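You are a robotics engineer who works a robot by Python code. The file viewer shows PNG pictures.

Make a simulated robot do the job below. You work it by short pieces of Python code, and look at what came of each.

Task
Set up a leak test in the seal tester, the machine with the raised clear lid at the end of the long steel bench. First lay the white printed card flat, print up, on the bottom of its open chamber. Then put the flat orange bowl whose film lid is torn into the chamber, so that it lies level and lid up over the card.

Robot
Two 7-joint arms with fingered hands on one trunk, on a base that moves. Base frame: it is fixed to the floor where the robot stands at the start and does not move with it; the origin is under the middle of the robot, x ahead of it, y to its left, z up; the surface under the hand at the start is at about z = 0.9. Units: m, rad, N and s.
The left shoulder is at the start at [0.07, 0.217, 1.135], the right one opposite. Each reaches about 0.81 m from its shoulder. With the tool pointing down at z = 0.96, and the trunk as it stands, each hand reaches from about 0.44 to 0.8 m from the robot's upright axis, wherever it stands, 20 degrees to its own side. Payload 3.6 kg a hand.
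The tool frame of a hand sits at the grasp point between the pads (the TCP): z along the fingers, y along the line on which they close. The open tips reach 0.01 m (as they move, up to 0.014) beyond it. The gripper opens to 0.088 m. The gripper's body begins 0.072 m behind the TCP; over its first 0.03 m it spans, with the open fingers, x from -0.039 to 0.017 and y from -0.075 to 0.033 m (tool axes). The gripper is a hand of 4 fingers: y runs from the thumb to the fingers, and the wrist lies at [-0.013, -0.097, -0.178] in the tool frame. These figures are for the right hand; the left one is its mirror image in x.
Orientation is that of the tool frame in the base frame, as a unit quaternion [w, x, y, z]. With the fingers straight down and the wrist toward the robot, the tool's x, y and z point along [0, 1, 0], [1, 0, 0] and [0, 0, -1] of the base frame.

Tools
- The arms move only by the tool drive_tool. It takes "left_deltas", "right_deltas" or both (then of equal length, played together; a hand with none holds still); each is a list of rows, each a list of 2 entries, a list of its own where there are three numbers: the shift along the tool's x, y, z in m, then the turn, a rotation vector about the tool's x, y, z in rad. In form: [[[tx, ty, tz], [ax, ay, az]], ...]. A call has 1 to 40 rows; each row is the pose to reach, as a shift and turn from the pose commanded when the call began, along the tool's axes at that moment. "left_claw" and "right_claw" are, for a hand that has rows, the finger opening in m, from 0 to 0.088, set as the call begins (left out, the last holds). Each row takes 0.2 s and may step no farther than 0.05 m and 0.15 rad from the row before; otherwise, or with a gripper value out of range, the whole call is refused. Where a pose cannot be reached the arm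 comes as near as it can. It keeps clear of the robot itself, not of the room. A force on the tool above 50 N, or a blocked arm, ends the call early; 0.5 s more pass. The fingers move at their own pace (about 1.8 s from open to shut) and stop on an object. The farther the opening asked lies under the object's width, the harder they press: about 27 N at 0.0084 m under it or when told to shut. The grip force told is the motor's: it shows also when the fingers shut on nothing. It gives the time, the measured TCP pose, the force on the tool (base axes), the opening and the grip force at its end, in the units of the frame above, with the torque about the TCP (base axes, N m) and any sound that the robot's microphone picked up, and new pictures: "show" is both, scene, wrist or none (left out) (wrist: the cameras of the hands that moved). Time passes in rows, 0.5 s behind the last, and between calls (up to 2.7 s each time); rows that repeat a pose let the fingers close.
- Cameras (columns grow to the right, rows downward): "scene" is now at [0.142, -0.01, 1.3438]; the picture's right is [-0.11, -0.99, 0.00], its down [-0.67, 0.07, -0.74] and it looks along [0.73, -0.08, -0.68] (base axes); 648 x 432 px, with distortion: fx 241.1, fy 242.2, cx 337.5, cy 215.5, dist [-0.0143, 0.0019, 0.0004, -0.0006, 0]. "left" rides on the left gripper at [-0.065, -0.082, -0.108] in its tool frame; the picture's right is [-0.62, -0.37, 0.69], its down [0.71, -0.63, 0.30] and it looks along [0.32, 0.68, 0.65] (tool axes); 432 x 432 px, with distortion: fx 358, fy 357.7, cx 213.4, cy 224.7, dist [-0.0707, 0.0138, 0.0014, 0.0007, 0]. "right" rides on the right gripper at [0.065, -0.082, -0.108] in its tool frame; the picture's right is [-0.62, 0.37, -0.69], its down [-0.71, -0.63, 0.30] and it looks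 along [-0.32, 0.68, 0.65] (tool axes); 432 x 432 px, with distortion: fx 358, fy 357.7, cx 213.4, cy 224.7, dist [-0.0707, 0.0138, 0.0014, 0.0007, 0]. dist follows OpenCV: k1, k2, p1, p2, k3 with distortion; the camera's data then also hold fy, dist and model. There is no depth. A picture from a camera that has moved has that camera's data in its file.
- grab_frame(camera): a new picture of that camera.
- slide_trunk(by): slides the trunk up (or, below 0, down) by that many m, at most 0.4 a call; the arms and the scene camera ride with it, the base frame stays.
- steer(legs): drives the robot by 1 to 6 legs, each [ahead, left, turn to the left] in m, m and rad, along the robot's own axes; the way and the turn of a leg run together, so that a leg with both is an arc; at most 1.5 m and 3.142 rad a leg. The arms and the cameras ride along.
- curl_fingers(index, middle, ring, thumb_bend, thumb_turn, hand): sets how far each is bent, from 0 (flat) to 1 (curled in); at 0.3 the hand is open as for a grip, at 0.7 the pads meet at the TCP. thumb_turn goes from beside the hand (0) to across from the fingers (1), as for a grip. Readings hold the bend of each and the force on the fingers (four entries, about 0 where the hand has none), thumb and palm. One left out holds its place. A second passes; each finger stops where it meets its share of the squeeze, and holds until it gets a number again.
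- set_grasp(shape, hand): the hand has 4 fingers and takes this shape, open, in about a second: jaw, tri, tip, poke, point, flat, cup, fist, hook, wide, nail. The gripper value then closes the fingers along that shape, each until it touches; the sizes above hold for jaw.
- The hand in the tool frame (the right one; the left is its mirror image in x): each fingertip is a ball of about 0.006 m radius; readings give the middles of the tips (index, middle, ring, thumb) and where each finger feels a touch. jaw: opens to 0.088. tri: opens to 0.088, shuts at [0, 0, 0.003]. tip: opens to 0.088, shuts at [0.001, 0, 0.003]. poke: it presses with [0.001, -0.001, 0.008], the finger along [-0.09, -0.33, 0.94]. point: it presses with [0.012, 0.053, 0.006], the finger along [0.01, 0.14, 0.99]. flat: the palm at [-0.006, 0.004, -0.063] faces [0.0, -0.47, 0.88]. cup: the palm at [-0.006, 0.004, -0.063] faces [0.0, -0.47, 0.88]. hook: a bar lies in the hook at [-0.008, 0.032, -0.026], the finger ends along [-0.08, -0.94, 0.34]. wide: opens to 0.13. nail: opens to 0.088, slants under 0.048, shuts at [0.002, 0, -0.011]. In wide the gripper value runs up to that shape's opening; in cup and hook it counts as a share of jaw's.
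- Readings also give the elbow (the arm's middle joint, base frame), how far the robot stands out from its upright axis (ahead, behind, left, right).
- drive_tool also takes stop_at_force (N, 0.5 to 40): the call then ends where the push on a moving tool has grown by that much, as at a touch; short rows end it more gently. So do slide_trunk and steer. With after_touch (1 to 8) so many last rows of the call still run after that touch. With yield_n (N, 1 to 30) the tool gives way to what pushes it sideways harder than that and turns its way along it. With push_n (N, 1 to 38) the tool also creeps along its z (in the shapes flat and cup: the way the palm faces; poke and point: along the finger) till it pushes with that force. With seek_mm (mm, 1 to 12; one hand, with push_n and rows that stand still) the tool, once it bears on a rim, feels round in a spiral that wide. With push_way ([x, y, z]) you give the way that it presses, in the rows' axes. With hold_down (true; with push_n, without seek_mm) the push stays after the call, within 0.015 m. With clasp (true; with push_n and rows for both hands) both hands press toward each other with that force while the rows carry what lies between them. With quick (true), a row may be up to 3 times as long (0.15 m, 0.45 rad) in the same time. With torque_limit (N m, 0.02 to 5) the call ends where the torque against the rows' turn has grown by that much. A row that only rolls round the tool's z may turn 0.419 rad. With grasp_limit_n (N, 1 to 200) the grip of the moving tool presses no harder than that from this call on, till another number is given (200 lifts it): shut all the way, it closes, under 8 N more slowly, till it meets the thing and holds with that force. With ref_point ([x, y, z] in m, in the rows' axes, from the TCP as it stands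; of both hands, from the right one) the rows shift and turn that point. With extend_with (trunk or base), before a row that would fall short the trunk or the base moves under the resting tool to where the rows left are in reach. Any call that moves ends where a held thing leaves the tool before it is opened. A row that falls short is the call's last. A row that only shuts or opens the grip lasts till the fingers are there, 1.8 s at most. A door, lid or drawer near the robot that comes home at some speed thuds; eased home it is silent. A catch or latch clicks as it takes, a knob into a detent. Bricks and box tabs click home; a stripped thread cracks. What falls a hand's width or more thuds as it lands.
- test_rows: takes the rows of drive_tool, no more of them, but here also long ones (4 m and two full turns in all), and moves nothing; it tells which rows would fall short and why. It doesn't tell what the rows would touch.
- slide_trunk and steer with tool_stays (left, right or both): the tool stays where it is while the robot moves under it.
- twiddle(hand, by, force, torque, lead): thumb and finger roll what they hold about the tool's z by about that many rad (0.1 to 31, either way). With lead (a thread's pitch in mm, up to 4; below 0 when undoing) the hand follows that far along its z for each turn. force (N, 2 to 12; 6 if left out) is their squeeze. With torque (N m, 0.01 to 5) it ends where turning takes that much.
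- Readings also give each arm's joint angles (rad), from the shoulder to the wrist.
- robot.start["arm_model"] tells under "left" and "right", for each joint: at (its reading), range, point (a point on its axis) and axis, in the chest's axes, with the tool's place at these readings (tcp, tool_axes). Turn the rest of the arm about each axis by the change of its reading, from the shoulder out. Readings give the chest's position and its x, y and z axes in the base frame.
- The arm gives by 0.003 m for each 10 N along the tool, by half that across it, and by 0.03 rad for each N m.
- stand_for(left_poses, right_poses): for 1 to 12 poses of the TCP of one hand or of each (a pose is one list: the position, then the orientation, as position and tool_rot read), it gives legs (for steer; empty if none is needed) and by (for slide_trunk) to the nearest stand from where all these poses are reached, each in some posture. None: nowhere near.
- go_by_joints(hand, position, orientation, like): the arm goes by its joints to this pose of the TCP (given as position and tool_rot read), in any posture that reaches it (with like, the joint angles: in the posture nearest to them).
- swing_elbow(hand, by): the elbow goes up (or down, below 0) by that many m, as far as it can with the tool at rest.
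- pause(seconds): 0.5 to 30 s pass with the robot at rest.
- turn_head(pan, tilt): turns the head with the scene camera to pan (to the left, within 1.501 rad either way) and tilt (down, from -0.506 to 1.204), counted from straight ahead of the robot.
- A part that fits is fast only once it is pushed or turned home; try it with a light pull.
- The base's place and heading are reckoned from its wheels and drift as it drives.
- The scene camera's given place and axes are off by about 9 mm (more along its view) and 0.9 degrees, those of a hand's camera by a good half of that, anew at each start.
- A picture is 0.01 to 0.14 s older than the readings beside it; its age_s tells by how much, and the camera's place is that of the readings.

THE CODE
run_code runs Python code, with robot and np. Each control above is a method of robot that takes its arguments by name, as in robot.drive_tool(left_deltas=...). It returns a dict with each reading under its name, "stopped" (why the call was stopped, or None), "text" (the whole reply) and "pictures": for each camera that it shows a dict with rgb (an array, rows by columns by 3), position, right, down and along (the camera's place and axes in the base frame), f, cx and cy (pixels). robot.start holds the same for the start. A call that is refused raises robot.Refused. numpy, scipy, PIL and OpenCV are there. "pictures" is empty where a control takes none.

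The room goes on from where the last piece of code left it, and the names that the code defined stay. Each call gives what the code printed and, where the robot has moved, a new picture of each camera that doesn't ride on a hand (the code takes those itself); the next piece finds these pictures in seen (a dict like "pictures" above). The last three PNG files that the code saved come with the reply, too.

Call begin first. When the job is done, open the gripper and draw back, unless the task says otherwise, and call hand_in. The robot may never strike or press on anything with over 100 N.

Request:
begin()

```text
The code runs in /workdir/runs/start0.
time: 0.0
left_position: [0.5688, 0.0171, 1.1599]
left_tool_rot: [-0.001, 0.707, 0.707, 0.0]
left_wrist_force: [0.0, -0.5, -0.1]
left_moment: [-0.01, 0.0, -0.02]
left_finger_gap: 0.0879
left_grip_force: 0.0
left_shape: jaw
left_bend: [0.3, 0.3, 0.3, 0.3, 0.97]
left_finger forces: [0.1, 0.0, 0.0, 0.0, 0.0, 0.0]
left_fingertips: [[-0.0053, 0.0489, 0.002], [0.0086, 0.0494, 0.0029], [0.023, 0.05, 0.0002], [0.0002, -0.0494, 0.0007]]
left_joint angles: [1.36, 0.047, -0.625, 1.463, 0.473, -2.011, 0.689]
left_elbow: [0.3437, 0.2119, 1.1007]
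right_position: [0.399, -0.4043, 1.1209]
right_tool_rot: [0.0, 0.707, 0.707, 0.001]
right_wrist_force: [0.7, -0.1, 0.1]
right_moment: [0.0, 0.02, -0.01]
right_finger_gap: 0.0876
right_grip_force: 0.0
right_shape: jaw
right_bend: [0.3, 0.3, 0.3, 0.3, 0.97]
right_finger forces: [0.1, 0.0, 0.0, 0.1, 0.1, 0.0]
right_fingertips: [[0.0052, 0.049, 0.0017], [-0.0091, 0.0498, 0.003], [-0.0226, 0.0496, -0.0001], [0.0001, -0.0504, 0.0011]]
right_joint angles: [0.853, 2.136, -0.536, 2.122, 1.944, -1.068, 0.241]
right_elbow: [-0.0174, -0.458, 1.2423]
trunk travel left (down, up): [-0.625, 0.315]
robot x, y, heading: [-0.0, -0.0008, 0.007]
stands out: [0.632, 0.325, 0.373, 0.529]
chest position: [-0.0004, 0.0004, 1.1348]
chest axes: [[1.0, 0.0, 0.0], [0.0, 1.0, 0.0], [0.0, 0.0, 1.0]]
head pan, tilt: [-0.108, 0.744]
at 0 s; pictures: scene
```

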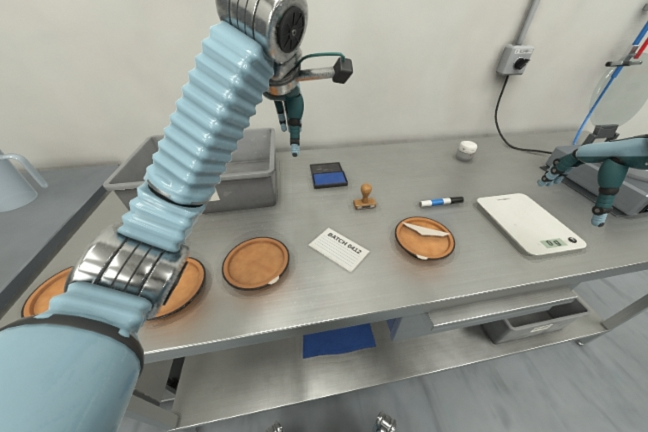

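```python
from PIL import Image
import cv2, json
print({k:(v if k not in('pictures','text') else None) for k,v in robot.start.items()})
def save(p,name,s=2):
    im=Image.fromarray(p['rgb']); im=im.resize((im.width*s,im.height*s),Image.LANCZOS); im.save(name)
P0=robot.start['pictures']['scene']
print({k:v for k,v in P0.items() if k!='rgb'})
save(P0,'s0.png')
r=robot.turn_head(pan=-0.9,tilt=0.55); P1=r['pictures']['scene']; save(P1,'s1.png')
print(r['text'])
```

```text
{'stopped': None, 'text': None, 'time': 0.0, 'left_position': [0.5688, 0.0171, 1.1599], 'left_tool_rot': [-0.001, 0.707, 0.707, 0.0], 'left_wrist_force': [0.0, -0.5, -0.1], 'left_moment': [-0.01, 0.0, -0.02], 'left_finger_gap': 0.0879, 'left_grip_force': 0.0, 'left_shape': 'jaw', 'left_bend': [0.3, 0.3, 0.3, 0.3, 0.97], 'left_finger forces': [0.1, 0.0, 0.0, 0.0, 0.0, 0.0], 'left_fingertips': [[-0.0053, 0.0489, 0.002], [0.0086, 0.0494, 0.0029], [0.023, 0.05, 0.0002], [0.0002, -0.0494, 0.0007]], 'left_joint angles': [1.36, 0.047, -0.625, 1.463, 0.473, -2.011, 0.689], 'left_elbow': [0.3437, 0.2119, 1.1007], 'right_position': [0.399, -0.4043, 1.1209], 'right_tool_rot': [0.0, 0.707, 0.707, 0.001], 'right_wrist_force': [0.7, -0.1, 0.1], 'right_moment': [0.0, 0.02, -0.01], 'right_finger_gap': 0.0876, 'right_grip_force': 0.0, 'right_shape': 'jaw', 'right_bend': [0.3, 0.3, 0.3, 0.3, 0.97], 'right_finger forces': [0.1, 0.0, 0.0, 0.1, 0.1, 0.0], 'right_fingertips': [[0.0052, 0.049, 0.0017], [-0.0091, 0.0498, 0.003], [-0.0226, 0.0496, -0.0001], [0.0001, -0.0504, 0.0011]], 'right_joint angles': [0.853, 2.136, -0.536, 2.122, 1.944, -1.068, 0.241], 'right_elbow': [-0.0174, -0.458, 1.2423], 'trunk travel left (down, up)': [-0.625, 0.315], 'robot x, y, heading': [-0.0, -0.0008, 0.007], 'stands out': [0.632, 0.325, 0.373,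 0.529], 'chest position': [-0.0004, 0.0004, 1.1348], 'chest axes': [[1.0, 0.0, 0.0], [0.0, 1.0, 0.0], [0.0, 0.0, 1.0]], 'head pan, tilt': [-0.108, 0.744], 'pictures': None, 'arm_model': {'left': {'at': [1.35961, 0.04765, -0.62465, 1.46224, 0.47281, -2.0101, 0.68923], 'range': [[-1.15192, 2.96706], [-0.40143, 2.56563], [-2.56563, 2.56563], [0.03491, 2.51327], [-2.86234, 2.86234], [-2.00713, 2.00713], [-3.00197, 3.00197]], 'point': [[0.07, 0.1492, 0.0], [0.07, 0.2172, 0.0], [0.1513, 0.2212, -0.0174], [0.3465, 0.2134, -0.0351], [0.4054, 0.1571, 0.0348], [0.4717, 0.0308, 0.2016], [0.5048, 0.0308, 0.1577]], 'axis': [[0.0, -1.0, 0.0], [0.2097, 0.0, 0.9778], [-0.9767, -0.0477, 0.2095], [-0.0848, -0.8102, -0.58], [-0.302, 0.5756, -0.7599], [-0.5079, -0.7717, -0.3827], [-0.6018, -0.0001, 0.7987]], 'slides': [False, False, False, False, False, False, False], 'tcp': [0.5686, 0.0182, 0.0238], 'tool_axes': [[0.0, 1.0, 0.0], [1.0, 0.0, -0.0001], [-0.0001, 0.0, -1.0]]}, 'right': {'at': [0.85434, 2.13628, -0.53547, 2.1218, 1.94377, -1.06797, 0.24068], 'range': [[-1.15192, 2.96706], [-0.40143, 2.56563], [-2.56563, 2.56563], [0.03491, 2.51327], [-2.86234, 2.86234], [-2.00713, 2.00713], [-3.00197, 3.00197]], 'point': [[0.07, -0.1492, 0.0], [0.07, -0.2172, 0.0], [0.0364, -0.2874, 0.0293], [-0.016, -0.4592, 0.1082], [0.0877, -0.4628, 0.1357], [0.3005, -0.4169, 0.1636], [0.3336, -0.4169, 0.1197]], 'axis': [[0.0, -1.0, 0.0], [-0.6568, 0.0, -0.7541], [-0.4041, -0.8443, 0.352], [-0.2124, 0.4609, 0.8617], [0.9696, 0.209, 0.1272], [0.1905, -0.9711, 0.1435], [0.6018, 0.0001, -0.7986]], 'slides': [False, False, False, False, False, False, False], 'tcp': [0.3974, -0.4043, -0.0142], 'tool_axes': [[-0.0001, 1.0, 0.0], [1.0, 0.0001, 0.0], [0.0, 0.0, -1.0]]}}}
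{'position': array([ 0.142 , -0.01  ,  1.3438]), 'right': array([-0.1075, -0.9942,  0.    ]), 'down': array([-0.6735,  0.0728, -0.7356]), 'along': array([ 0.7314, -0.0791, -0.6774]), 'f': 241.1, 'cx': 337.5, 'cy': 215.5, 'fy': 242.2, 'dist': array([-0.0143,  0.0019,  0.0004, -0.0006,  0.    ]), 'model': 'radial', 'age_s': 0.026}
time: 1.5
left_position: [0.5688, 0.0171, 1.1598]
left_tool_rot: [-0.001, 0.707, 0.707, 0.0]
left_wrist_force: [0.0, -0.6, -0.1]
left_moment: [0.02, 0.04, 0.03]
left_finger_gap: 0.0879
left_grip_force: 0.0
left_shape: jaw
left_bend: [0.3, 0.3, 0.3, 0.3, 0.97]
left_finger forces: [0.0, 0.0, 0.0, 0.0, 0.0, 0.1]
left_fingertips: [[-0.0053, 0.0489, 0.002], [0.0086, 0.0494, 0.0029], [0.023, 0.05, 0.0002], [0.0002, -0.0494, 0.0007]]
left_joint angles: [1.36, 0.047, -0.625, 1.463, 0.473, -2.011, 0.689]
left_elbow: [0.3437, 0.2119, 1.1007]
right_position: [0.399, -0.4043, 1.1209]
right_tool_rot: [0.0, 0.707, 0.707, 0.001]
right_wrist_force: [-0.2, -0.1, 0.3]
right_moment: [-0.01, 0.0, 0.02]
right_finger_gap: 0.0876
right_grip_force: 0.0
right_shape: jaw
right_bend: [0.3, 0.3, 0.3, 0.3, 0.97]
right_finger forces: [0.0, 0.0, 0.1, 0.0, 0.0, 0.0]
right_fingertips: [[0.0052, 0.049, 0.0017], [-0.0091, 0.0498, 0.003], [-0.0226, 0.0496, -0.0001], [0.0001, -0.0504, 0.0011]]
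right_joint angles: [0.853, 2.136, -0.536, 2.122, 1.944, -1.068, 0.241]
right_elbow: [-0.0174, -0.458, 1.2423]
trunk travel left (down, up): [-0.625, 0.315]
robot x, y, heading: [-0.0, -0.0008, 0.007]
stands out: [0.632, 0.325, 0.373, 0.529]
chest position: [-0.0004, 0.0004, 1.1348]
chest axes: [[1.0, 0.0, 0.0], [0.0, 1.0, 0.0], [0.0, 0.0, 1.0]]
head pan, tilt: [-0.897, 0.552]
at 2 s; pictures: scene, s0.png, s1.png
```

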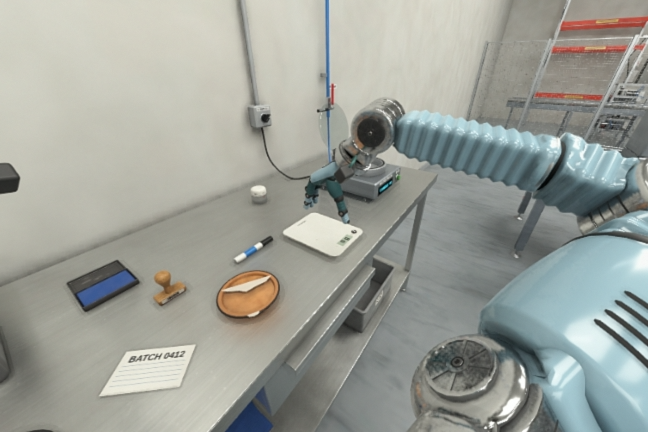

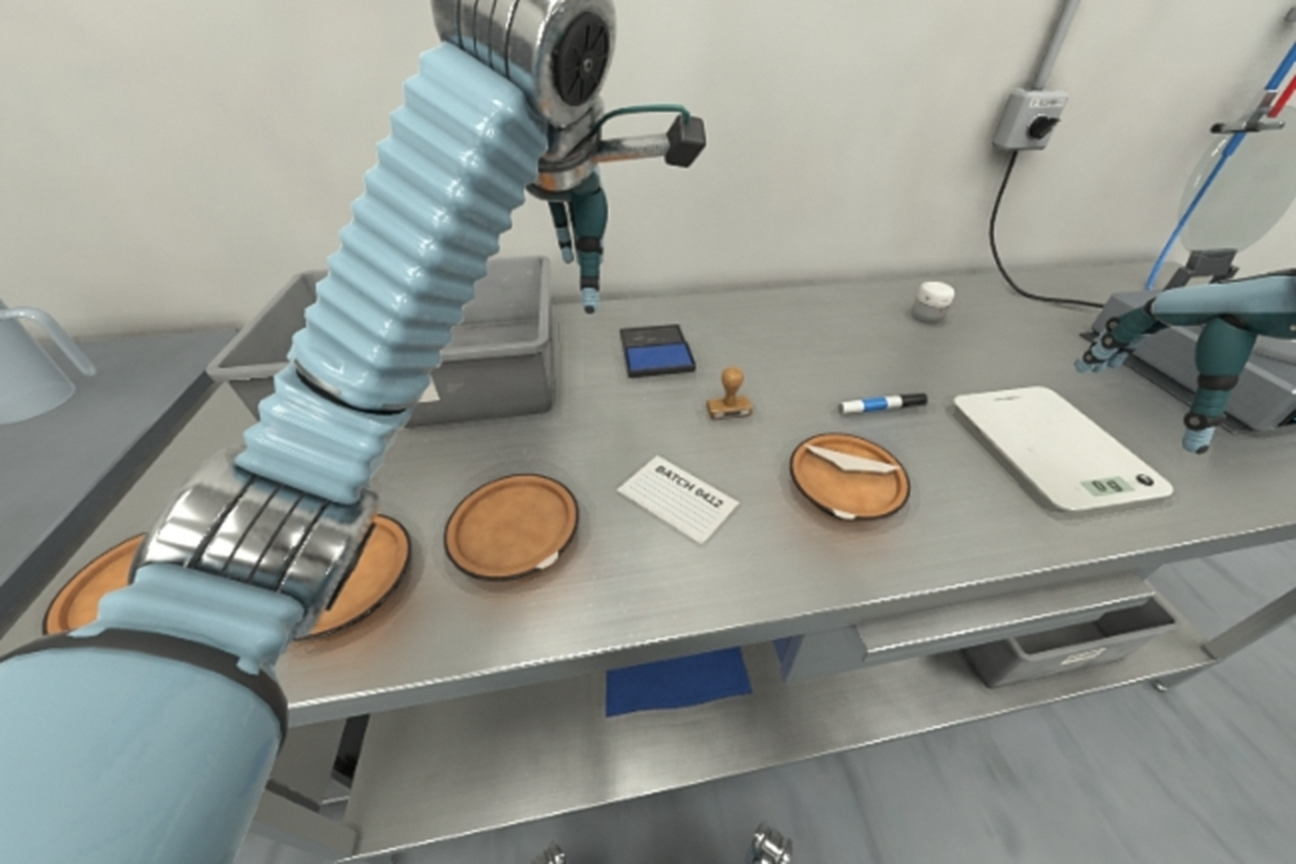

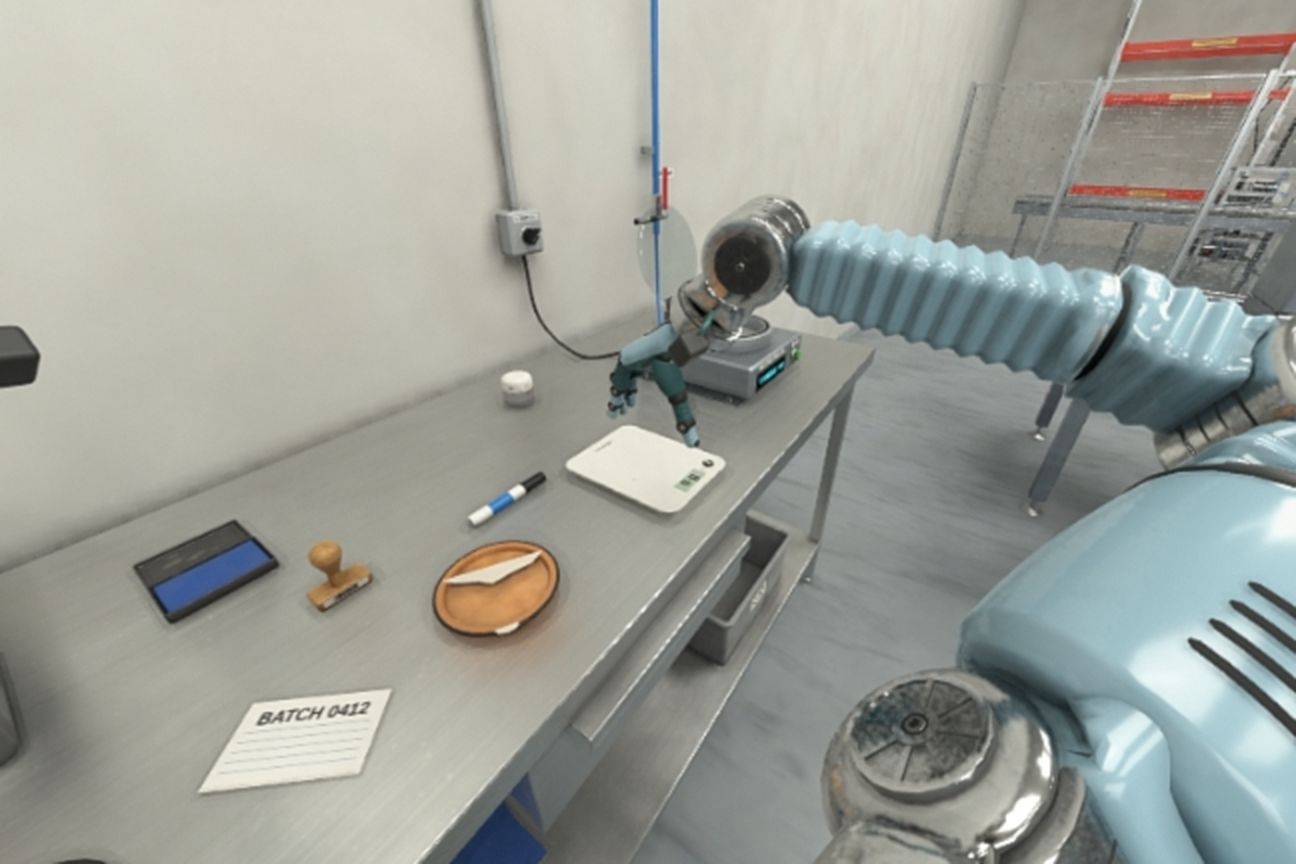

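```python
from scipy.spatial.transform import Rotation as Rot
def K(p): return np.array([[p['f'],0,p['cx']],[0,p.get('fy',p['f']),p['cy']],[0,0,1.]])
def ray(p,u,v):
    n=cv2.undistortPoints(np.array([[[u,v]]],float),K(p),np.array(p['dist'],float))[0,0]
    d=n[0]*np.array(p['right'])+n[1]*np.array(p['down'])+np.array(p['along'])
    return np.array(p['position']),d/np.linalg.norm(d)
def onz(p,u,v,z=0.9):
    o,d=ray(p,u,v); return o+d*(z-o[2])/d[2]
def proj(p,X):
    X=np.atleast_2d(X)-np.array(p['position'])
    C=np.stack([X@np.array(p['right']),X@np.array(p['down']),X@np.array(p['along'])],1)
    uv,_=cv2.projectPoints(C.astype(float),np.zeros(3),np.zeros(3),K(p),np.array(p['dist'],float))
    return uv[:,0]
def tri(obs):
    A=np.zeros((3,3));b=np.zeros(3)
    for p,u,v in obs:
        o,d=ray(p,u,v);M=np.eye(3)-np.outer(d,d);A+=M;b+=M@o
    X=np.linalg.solve(A,b)
    return X,[np.round(proj(p,X)[0]-[u,v],1) for p,u,v in obs]
def crop(p,box,name,s=4):
    im=Image.fromarray(p['rgb']).crop(box); im.resize((im.width*s,im.height*s),Image.BICUBIC).save(name)
np.set_printoptions(precision=4,suppress=True)
for n,(u,v) in dict(c1=(657,456),c2=(739,502),c3=(703,544),c4=(617,489),edge1=(290,706),edge2=(800,612),edge3=(1290,528),bowlL=(790,470),bowlR=(911,480),wall1=(560,300),wall2=(1100,265)).items():
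    print(n,onz(P0,u/2,v/2))
for n,(u,v) in dict(c1=(249,697),c2=(391,688),c3=(360,775),c4=(199,792),edge1=(440,845),edge2=(700,560),corner=(874,349),tester=(748,400)).items():
    print(n,onz(P1,u/2,v/2))
L=robot.grab_frame(camera='left');R=robot.grab_frame(camera='right')
print(L.keys(), L['text'])
save(L['pictures']['left'],'l.png');save(R['pictures']['right'],'r.png')
```

```text
c1 [ 0.5767 -0.0337  0.9   ]
c2 [ 0.4915 -0.1233  0.9   ]
c3 [ 0.4388 -0.0727  0.9   ]
c4 [0.5268 0.0185 0.9   ]
edge1 [0.3164 0.2986 0.9   ]
edge2 [ 0.3521 -0.1546  0.9   ]
edge3 [ 0.3856 -0.7395  0.9   ]
bowlL [ 0.5345 -0.1971  0.9   ]
bowlR [ 0.5021 -0.3407  0.9   ]
wall1 [1.0142 0.1187 0.9   ]
wall2 [ 1.0569 -1.0546  0.9   ]
c1 [ 0.5994 -0.0241  0.9   ]
c2 [ 0.5005 -0.1157  0.9   ]
c3 [ 0.4441 -0.0631  0.9   ]
c4 [0.5356 0.0274 0.9   ]
edge1 [ 0.3457 -0.081   0.9   ]
edge2 [ 0.3614 -0.4421  0.9   ]
corner [ 0.4335 -1.2928  0.9   ]
tester [ 0.5404 -0.855   0.9   ]
dict_keys(['stopped', 'text', 'taken', 'pictures']) taken
at 2 s; pictures: l.png, r.png
```

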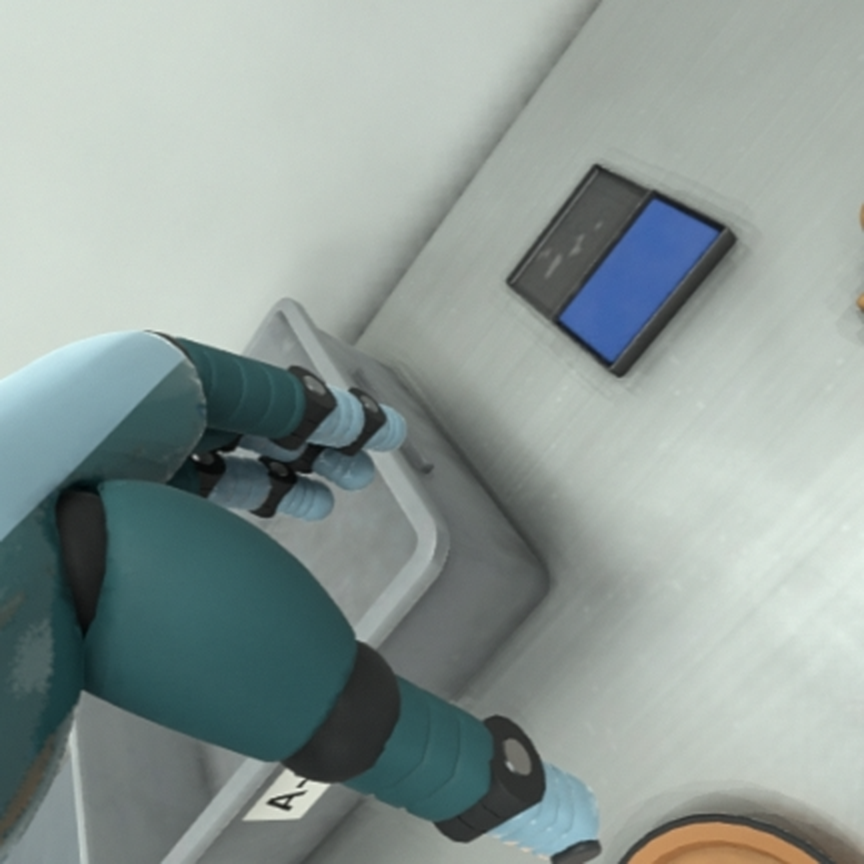

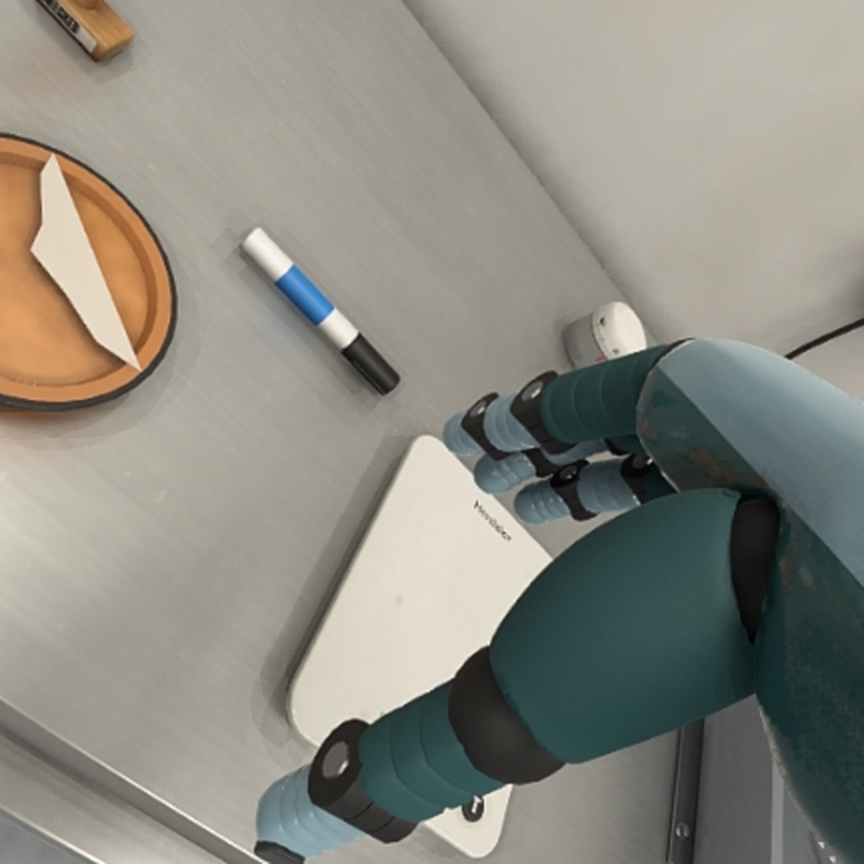

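```python
S={'r':r}
def upd(r):
    if 'left_position' in r: S['r']=r
    return r
def q2R(q): return Rot.from_quat([q[1],q[2],q[3],q[0]])
def R2q(R):
    q=R.as_quat(); return [float(q[3]),float(q[0]),float(q[1]),float(q[2])]
def pose(h):
    r=S['r']; return np.array(r[h+'_position']),q2R(r[h+'_tool_rot'])
DOWN=Rot.from_matrix(np.array([[0,1,0],[1,0,0],[0,0,-1.]]).T)
def Rz(a): return Rot.from_rotvec([0,0,a])
def mkrows(h,wps,step=0.03,astep=0.1,hold=0,start=None):
    p0,R0=pose(h) if start is None else start
    rows=[];pp,RR=p0,R0
    for p,R in wps:
        p=pp if p is None else np.array(p,float); R=RR if R is None else R
        rv=(RR.inv()*R).as_rotvec()
        n=max(1,int(np.ceil(np.linalg.norm(p-pp)/step-1e-6)),int(np.ceil(np.linalg.norm(rv)/astep-1e-6)))
        for i in range(1,n+1):
            pi=pp+(p-pp)*i/n; Ri=RR*Rot.from_rotvec(rv*i/n)
            rows.append([R0.inv().apply(pi-p0).tolist(),(R0.inv()*Ri).as_rotvec().tolist()])
        pp,RR=p,R
    rows+= [rows[-1]]*hold
    return rows
def brief(r,h):
    ks=[h+'_position',h+'_tool_rot',h+'_wrist_force',h+'_moment',h+'_finger_gap',h+'_grip_force',h+'_finger forces',h+'_joint angles',h+'_elbow']
    print('t',r['time'],'stopped:',r['stopped'],'|',' '.join(f"{k.split('_',1)[1]}={r[k]}" for k in ks),'chest',r['chest position'])
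    known=set(robot.start.keys())
    ex={k:v for k,v in r.items() if k not in known}
    if ex: print('  extra',ex)
def test(h,wps,**k):
    rows=mkrows(h,wps,step=k.get('step',0.1),astep=k.get('astep',0.3))
    t=robot.test_rows(**{h+'_deltas':rows}); print(t['text']); return t
def mv(h,wps,step=0.03,astep=0.1,hold=0,claw=None,**kw):
    rows=mkrows(h,wps,step,astep,hold)
    a={h+'_deltas':rows}
    if claw is not None: a[h+'_claw']=claw
    r=upd(robot.drive_tool(**a,**kw)); brief(r,h); return r
def cam(c): return robot.grab_frame(camera=c)['pictures'][c]
test('left',[([0.5,0.42,1.2],Rz(0.3)*DOWN)])
```

```text
every row is in reach
left fingertips at the last pose, as now bent (base frame): [[0.548, 0.431, 1.196], [0.545, 0.445, 1.195], [0.541, 0.458, 1.198], [0.452, 0.406, 1.197]]
at 2 s; pictures: scene
```

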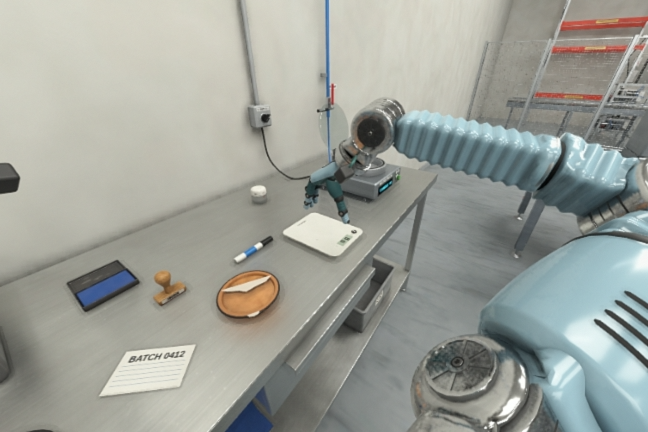

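```python
mv('left',[([0.45,0.45,1.2],Rz(0.3)*DOWN)],step=0.04)
r=upd(robot.turn_head(pan=0.2,tilt=0.85)); P2=r['pictures']['scene']; save(P2,'s.png')
save(cam('left'),'l.png')
```

```text
t 4.6 stopped: None | position=[0.4503, 0.4505, 1.1974] tool_rot=[0.003, 0.592, 0.806, -0.001] wrist_force=[0.3, 0.7, 0.1] moment=[0.01, 0.02, 0.0] finger_gap=0.0879 grip_force=0.1 finger forces=[0.0, 0.0, 0.0, 0.1, 0.0, 0.0] joint angles=[1.478, 1.447, -0.716, 1.751, 1.342, -1.765, 0.48] elbow=[0.1234, 0.4896, 1.1518] chest [-0.0001, -0.0, 1.1348]
  extra {"left joints allow a turn about the tool's z of": [1.396, -0.524]}
at 6 s; pictures: scene, s.png, l.png
```

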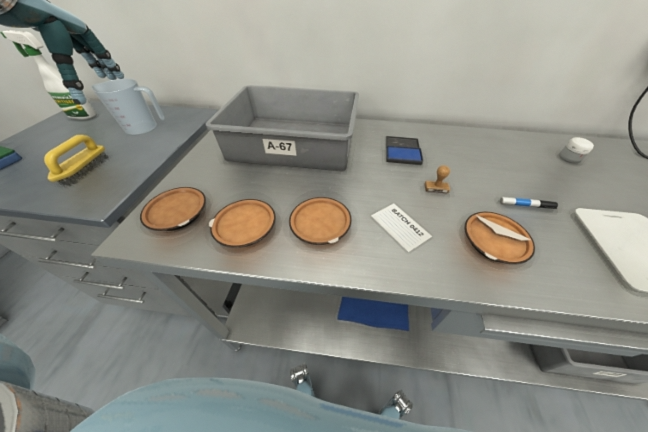

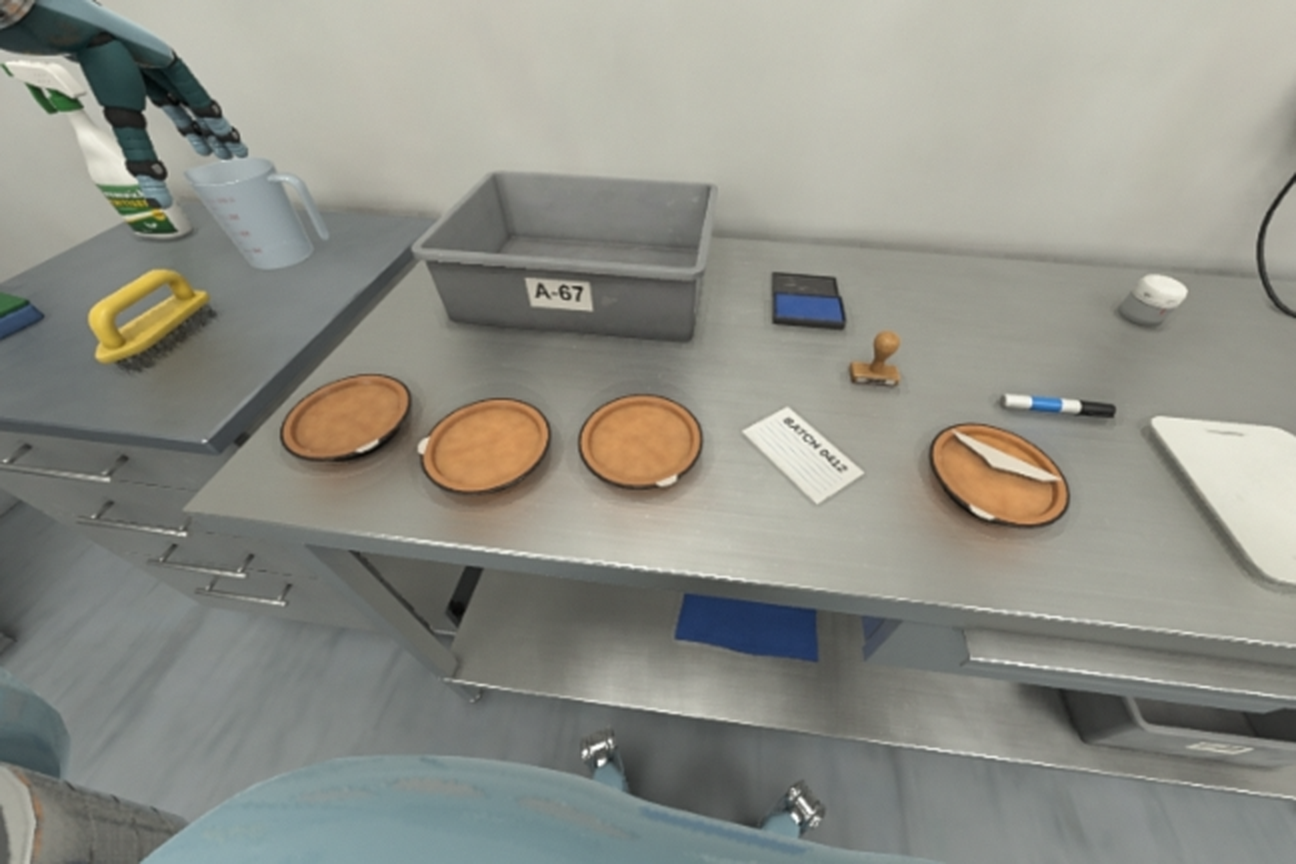

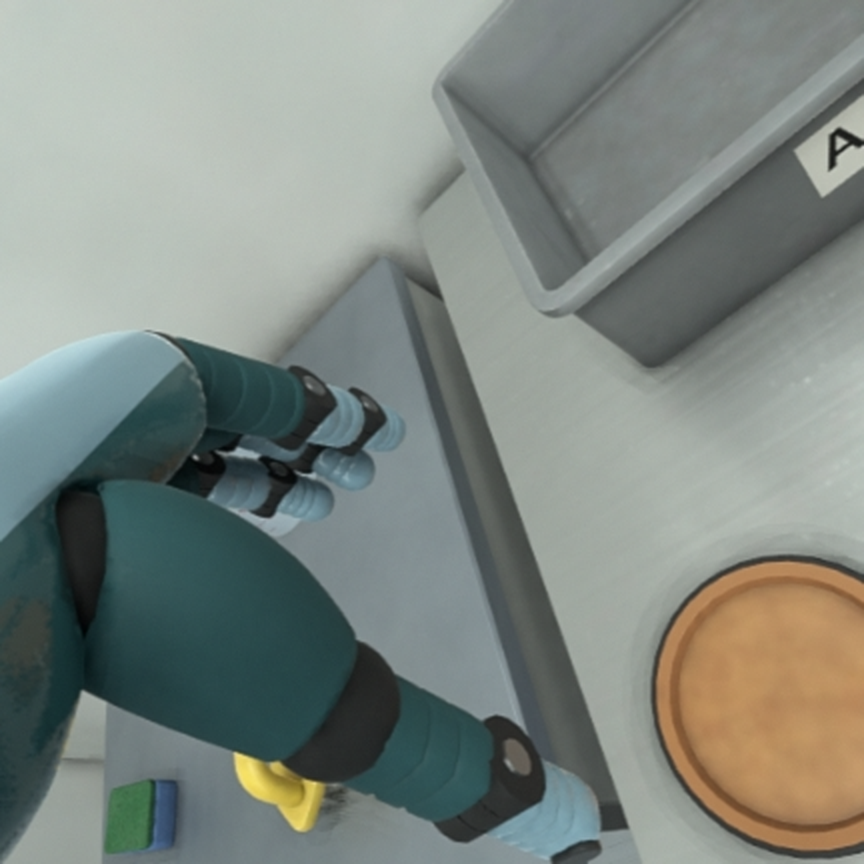

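```python
for n,(u,v) in dict(leg1=(1038,438),leg2=(1034,514),benchleg=(806,582)).items(): print(n,onz(P1,u/2,v/2,0))
for n,(u,v) in dict(w1=(597,750),w2=(803,808),bl=(472,697)).items(): print(n,onz(P2,u/2,v/2,0.03))
for n,(u,v) in dict(e0=(188,509),e1=(500,545),e2=(800,588),e3=(1200,637),c1=(787,406),c2=(864,472),c3=(817,504),c4=(742,432)).items(): print(n,onz(P2,u/2,v/2))
mv('right',[([0.42,-0.40,1.2],Rz(-0.2)*DOWN)],step=0.04)
r=upd(robot.turn_head(pan=-1.45,tilt=0.7)); P3=r['pictures']['scene']; save(P3,'s.png')
```

```text
leg1 [-0.0591 -2.9627 -0.    ]
leg2 [-0.1163 -2.2406  0.    ]
benchleg [ 0.4856 -1.3007  0.    ]
w1 [0.2738 0.2274 0.03  ]
w2 [ 0.2602 -0.2385  0.03  ]
bl [0.3169 0.559  0.03  ]
e0 [0.2985 0.5775 0.9   ]
e1 [0.3267 0.2338 0.9   ]
e2 [ 0.3414 -0.0602  0.9   ]
e3 [ 0.3649 -0.4101  0.9   ]
c1 [ 0.5773 -0.0366  0.9   ]
c2 [ 0.4911 -0.1262  0.9   ]
c3 [ 0.4381 -0.0749  0.9   ]
c4 [0.5229 0.0142 0.9   ]
t 7.4 stopped: None | position=[0.4189, -0.3993, 1.1994] tool_rot=[-0.001, 0.774, 0.633, 0.0] wrist_force=[-0.5, 0.5, 0.3] moment=[0.0, -0.03, 0.01] finger_gap=0.0876 grip_force=0.1 finger forces=[0.0, 0.1, 0.1, 0.1, 0.0, 0.1] joint angles=[0.534, 2.142, -0.084, 1.929, 1.944, -1.251, 0.473] elbow=[0.0231, -0.4521, 1.2753] chest [0.0002, 0.0009, 1.1354]
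  extra {"right joints allow a turn about the tool's z of": [1.92, -2.094]}
at 9 s; pictures: scene, s.png
```

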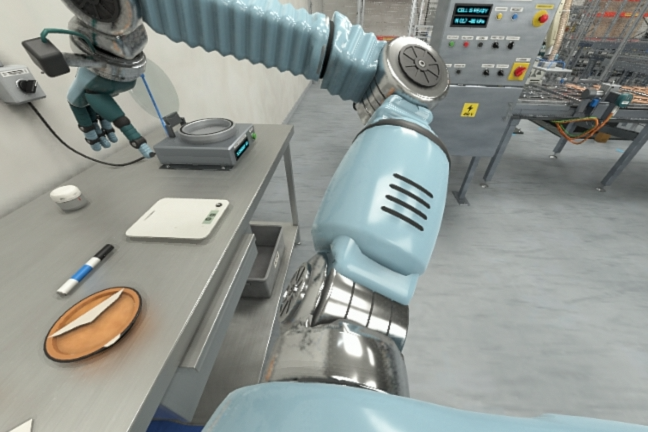

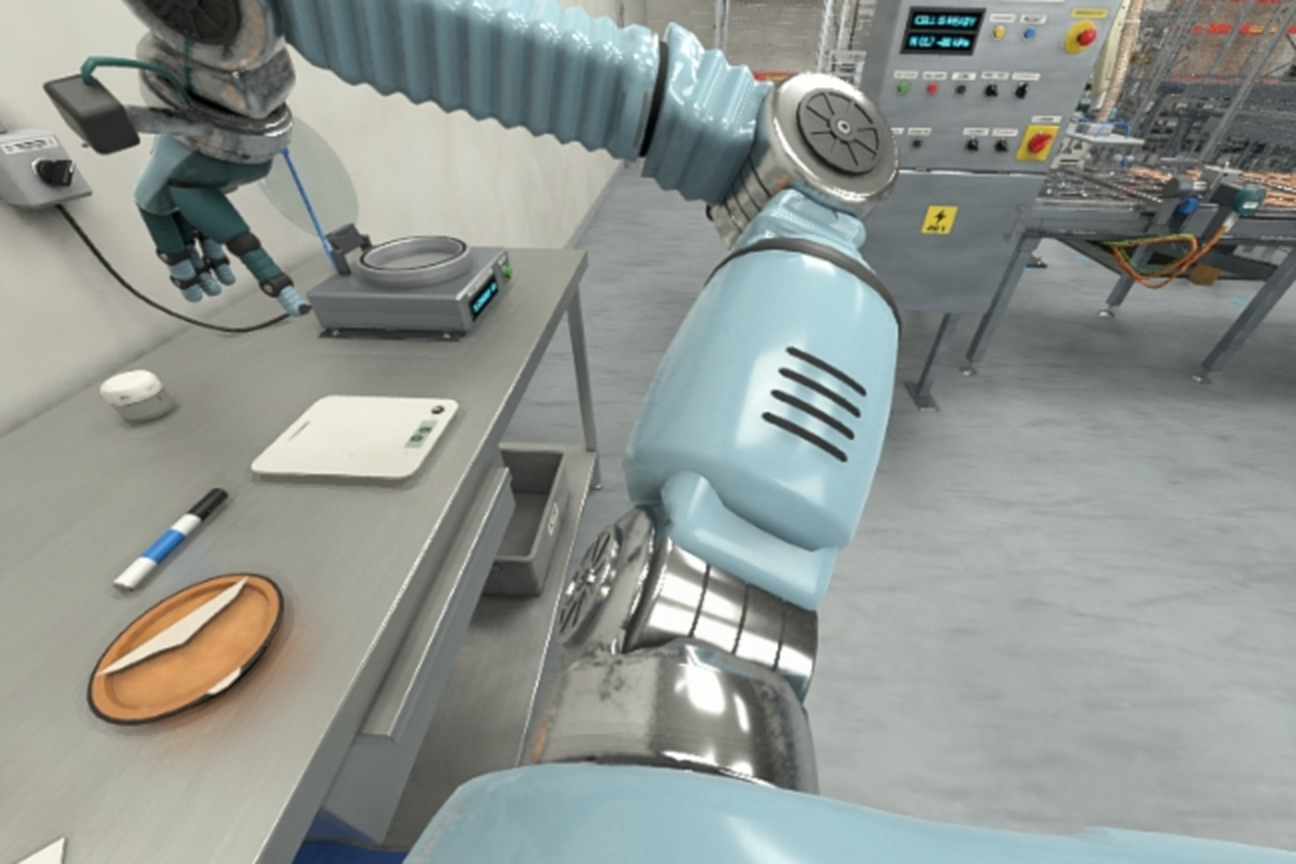

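```python
print(onz(P3,412/2,253/2,1.0), onz(P3,921/2,398/2,0))
r=upd(robot.steer(legs=[[0,-0.85,0]])); print(r['robot x, y, heading'],r['stopped'])
r=upd(robot.turn_head(pan=-0.15,tilt=0.65)); P4=r['pictures']['scene']; save(P4,'s.png')
print(r['text'])
```

```text
[ 0.6994 -0.9884  1.    ] [-0.8777 -2.0594  0.    ]
[0.0062, -0.8511, -0.004] None
time: 22.3
left_position: [0.457, -0.4033, 1.1983]
left_tool_rot: [0.002, 0.595, 0.804, 0.0]
left_wrist_force: [-0.5, 0.1, -0.4]
left_moment: [-0.01, 0.03, -0.04]
left_finger_gap: 0.0879
left_grip_force: 0.1
left_shape: jaw
left_bend: [0.3, 0.3, 0.3, 0.3, 0.97]
left_finger forces: [0.0, 0.0, 0.0, 0.1, 0.0, 0.0]
left_fingertips: [[-0.0053, 0.0489, 0.002], [0.0086, 0.0494, 0.0029], [0.023, 0.05, 0.0002], [0.0002, -0.0494, 0.0007]]
left_joint angles: [1.477, 1.449, -0.716, 1.752, 1.342, -1.765, 0.482]
left_elbow: [0.1319, -0.3596, 1.1538]
right_position: [0.421, -1.2545, 1.1984]
right_tool_rot: [-0.001, 0.775, 0.632, 0.0]
right_wrist_force: [0.7, 0.1, 0.8]
right_moment: [0.0, -0.01, -0.04]
right_finger_gap: 0.0876
right_grip_force: 0.0
right_shape: jaw
right_bend: [0.3, 0.3, 0.3, 0.3, 0.97]
right_finger forces: [0.0, 0.0, 0.1, 0.0, 0.0, 0.1]
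right_fingertips: [[0.0052, 0.049, 0.0017], [-0.0091, 0.0498, 0.003], [-0.0226, 0.0496, -0.0001], [0.0001, -0.0504, 0.0011]]
right_joint angles: [0.538, 2.14, -0.087, 1.93, 1.943, -1.25, 0.471]
right_elbow: [0.0202, -1.3016, 1.2776]
trunk travel left (down, up): [-0.626, 0.314]
robot x, y, heading: [0.0062, -0.8511, -0.004]
stands out: [0.511, 0.341, 0.551, 0.525]
chest position: [0.005, -0.8513, 1.1353]
chest axes: [[1.0, -0.0058, 0.0], [0.0058, 1.0, 0.0], [0.0, 0.0, 1.0]]
head pan, tilt: [-0.148, 0.649]
at 22 s; pictures: scene, s.png
```

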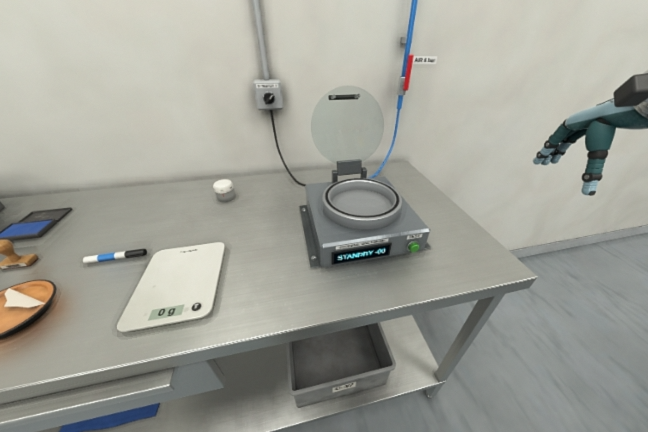

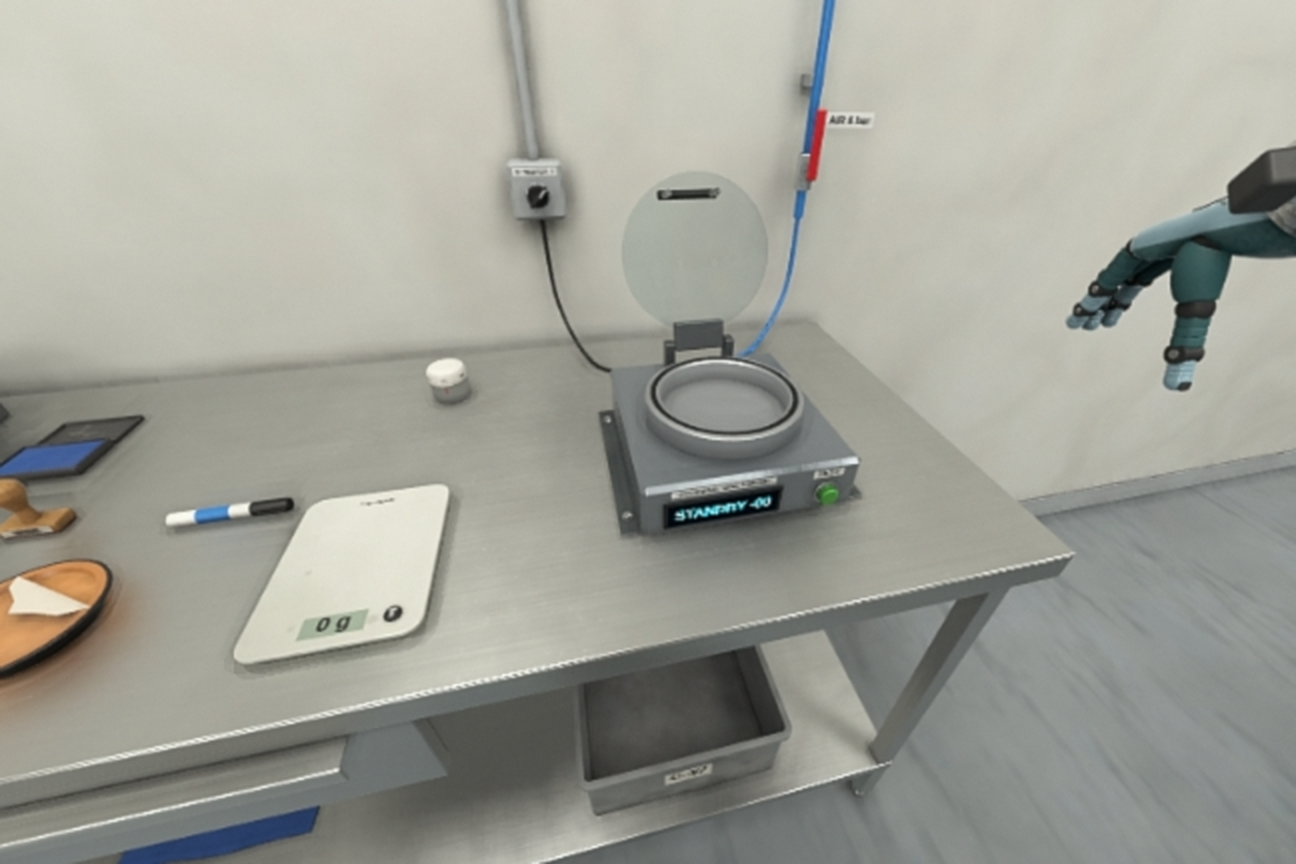

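```python
print(tri([(P3,412/2,253/2),(P4,725/2,393/2)]))
mv('right',[([0.52,-1.06,1.13],DOWN)],step=0.04,hold=2)
W1=cam('right'); save(W1,'w1.png')
mv('right',[([0.55,-1.0,1.16],Rot.from_rotvec([0,0.35,0])*DOWN)],step=0.04,hold=2)
W2=cam('right'); save(W2,'w2.png')
```

```text
(array([ 0.7247, -1.029 ,  0.9795]), [array([1.2, 1.1]), array([-0.3, -2. ])])
t 24.4 stopped: None | position=[0.5212, -1.0613, 1.1289] tool_rot=[0.0, 0.707, 0.707, -0.003] wrist_force=[-0.2, -0.6, 0.4] moment=[0.0, 0.01, -0.01] finger_gap=0.0876 grip_force=0.0 finger forces=[0.1, 0.0, 0.0, 0.1, 0.0, 0.1] joint angles=[-0.295, 2.361, 0.579, 1.932, 1.862, -0.969, 0.833] elbow=[0.1544, -1.2522, 1.3287] chest [0.0054, -0.8515, 1.1357]
  extra {'left_mean force': [-0.08, -0.15, -0.01], 'right_mean force': [0.41, 0.55, -0.07], "right joints allow a turn about the tool's z of": [1.396, -2.443]}
t 26.0 stopped: None | position=[0.5498, -0.9966, 1.163] tool_rot=[-0.122, 0.697, 0.696, -0.119] wrist_force=[0.1, -0.5, -0.8] moment=[-0.01, -0.01, -0.01] finger_gap=0.0876 grip_force=0.0 finger forces=[0.0, 0.1, 0.1, 0.1, 0.1, 0.1] joint angles=[-0.855, 2.559, 1.204, 1.367, 1.936, -1.518, 0.71] elbow=[0.2652, -1.2018, 1.2892] chest [0.0048, -0.8521, 1.1365]
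  extra {'left_mean force': [-0.15, -0.14, -0.06], 'right_mean force': [0.14, 0.3, 0.48], "right joints allow a turn about the tool's z of": [0.0, -1.222]}
at 26 s; pictures: scene, w1.png, w2.png
```

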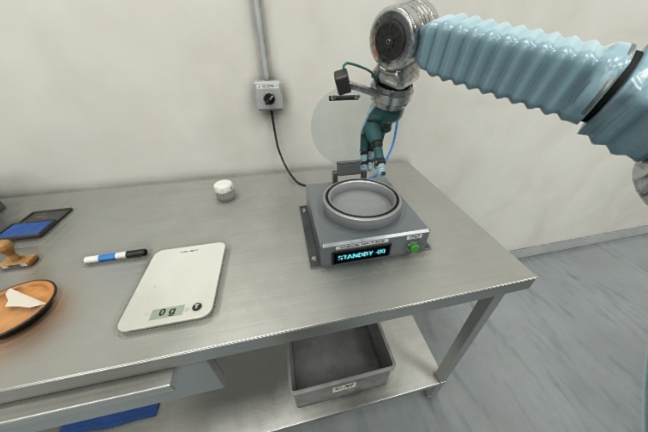

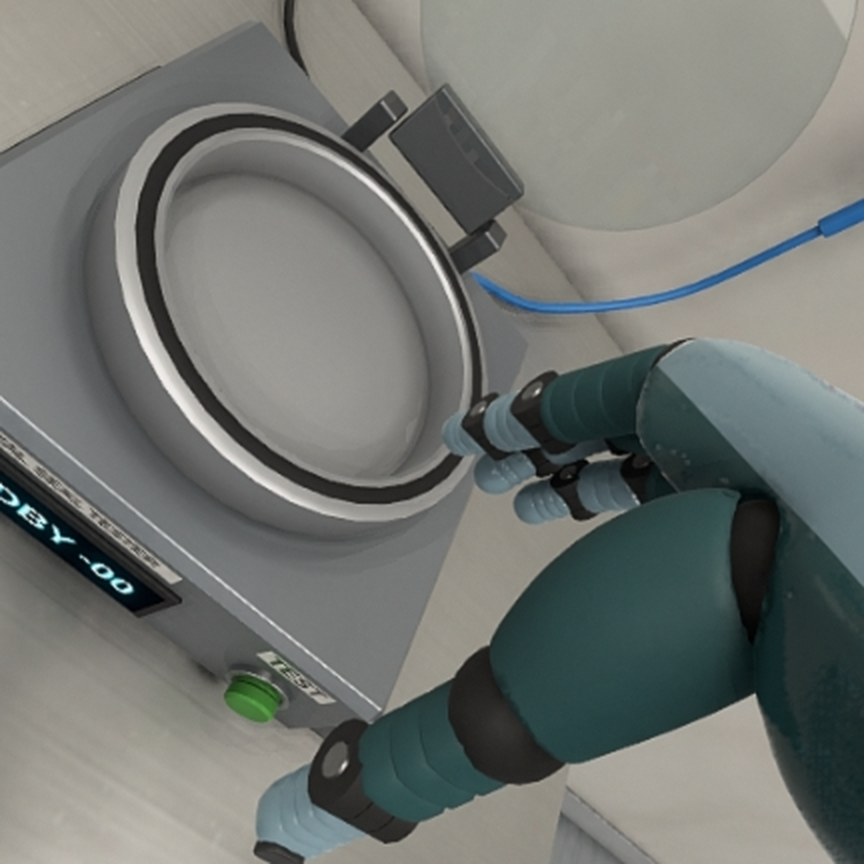

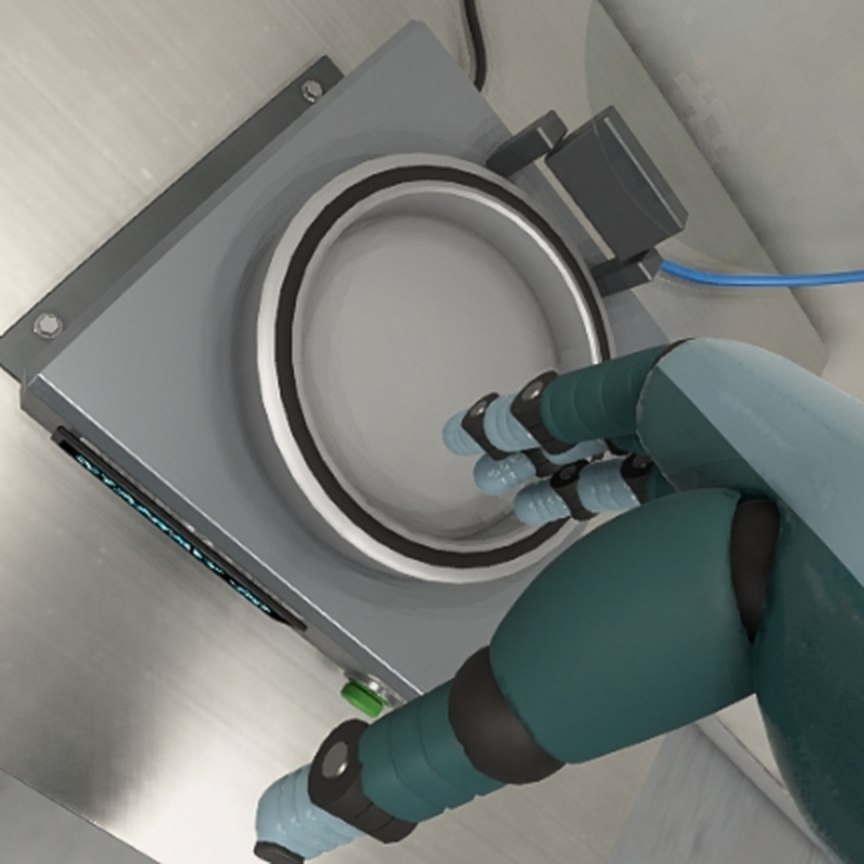

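```python
from scipy.optimize import least_squares
def fitcirc(obs,x0,fixz=None):
    def res(x):
        out=[]
        for p,pts in obs:
            for u,v in pts:
                z=x[2] if fixz is None else fixz
                X=onz(p,u/2,v/2,z); out.append(np.hypot(X[0]-x[0],X[1]-x[1])-x[3])
        return np.array(out)
    s=least_squares(res,x0); return s.x,np.abs(s.fun).max(),s.fun.std()
g1=[(250,120),(180,145),(146,220),(160,310),(210,400),(280,466),(375,495),(440,470),(478,380),(455,280),(400,198),(320,138)]
g2=[(425,173),(350,192),(298,260),(283,350),(305,450),(370,525),(462,560),(530,542),(602,340),(575,255),(510,195)]
g4=[(652,395),(725,359),(797,397),(730,433),(675,422),(780,421),(675,369),(770,368)]
print(fitcirc([(W1,g1),(W2,g2)],[0.7,-1.02,0.99,0.09]))
print(fitcirc([(W1,g1),(W2,g2),(P4,g4)],[0.7,-1.02,0.99,0.09]))
for n,a,b in [('backleft',(257,21),(415,20)),('btn',(252,701),(362,698)),('hingeL',(445,84),(611,106)),('hingeR',(523,190),(687,215))]:
    print(n,tri([(W1,a[0]/2,a[1]/2),(W2,b[0]/2,b[1]/2)]))
print('screw',tri([(P4,607/2,419/2),(W2,312/2,90/2)]),tri([(P4,627/2,516/2),(W2,47/2,325/2)]))
print('front-left top', tri([(P4,645/2,492/2),(W2,37/2,378/2)]))
crop(W1,(40,40,260,280),'c1.png',5);crop(W2,(110,60,330,300),'c2.png',5)
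```

```text
(array([ 0.7011, -1.0284,  1.0091,  0.0965]), np.float64(0.0032175524917535253), np.float64(0.0011413508792869444))
(array([ 0.722 , -1.0321,  0.9825,  0.1044]), np.float64(0.018536863981010038), np.float64(0.007199021995333527))
backleft (array([ 0.84  , -0.8835,  0.9771]), [array([-1.2, -0.4]), array([1.2, 0.4])])
btn (array([ 0.5589, -1.1341,  0.9332]), [array([-0.8, -0.2]), array([0.7, 0.2])])
hingeL (array([ 0.8429, -0.982 ,  1.0489]), [array([-0.,  0.]), array([ 0., -0.])])
hingeR (array([ 0.8534, -1.0573,  1.045 ]), [array([-0.4, -0. ]), array([0.4, 0.1])])
screw (array([ 0.8438, -0.8582,  0.8591]), [array([0.9, 0.3]), array([-0.9, -2.5])]) (array([ 0.5973, -0.8755,  0.8749]), [array([1.2, 0.2]), array([-1.8, -2.8])])
front-left top (array([ 0.5625, -0.899 ,  0.9494]), [array([1.5, 0.1]), array([-2.5, -3.6])])
at 26 s; pictures: c1.png, c2.png
```

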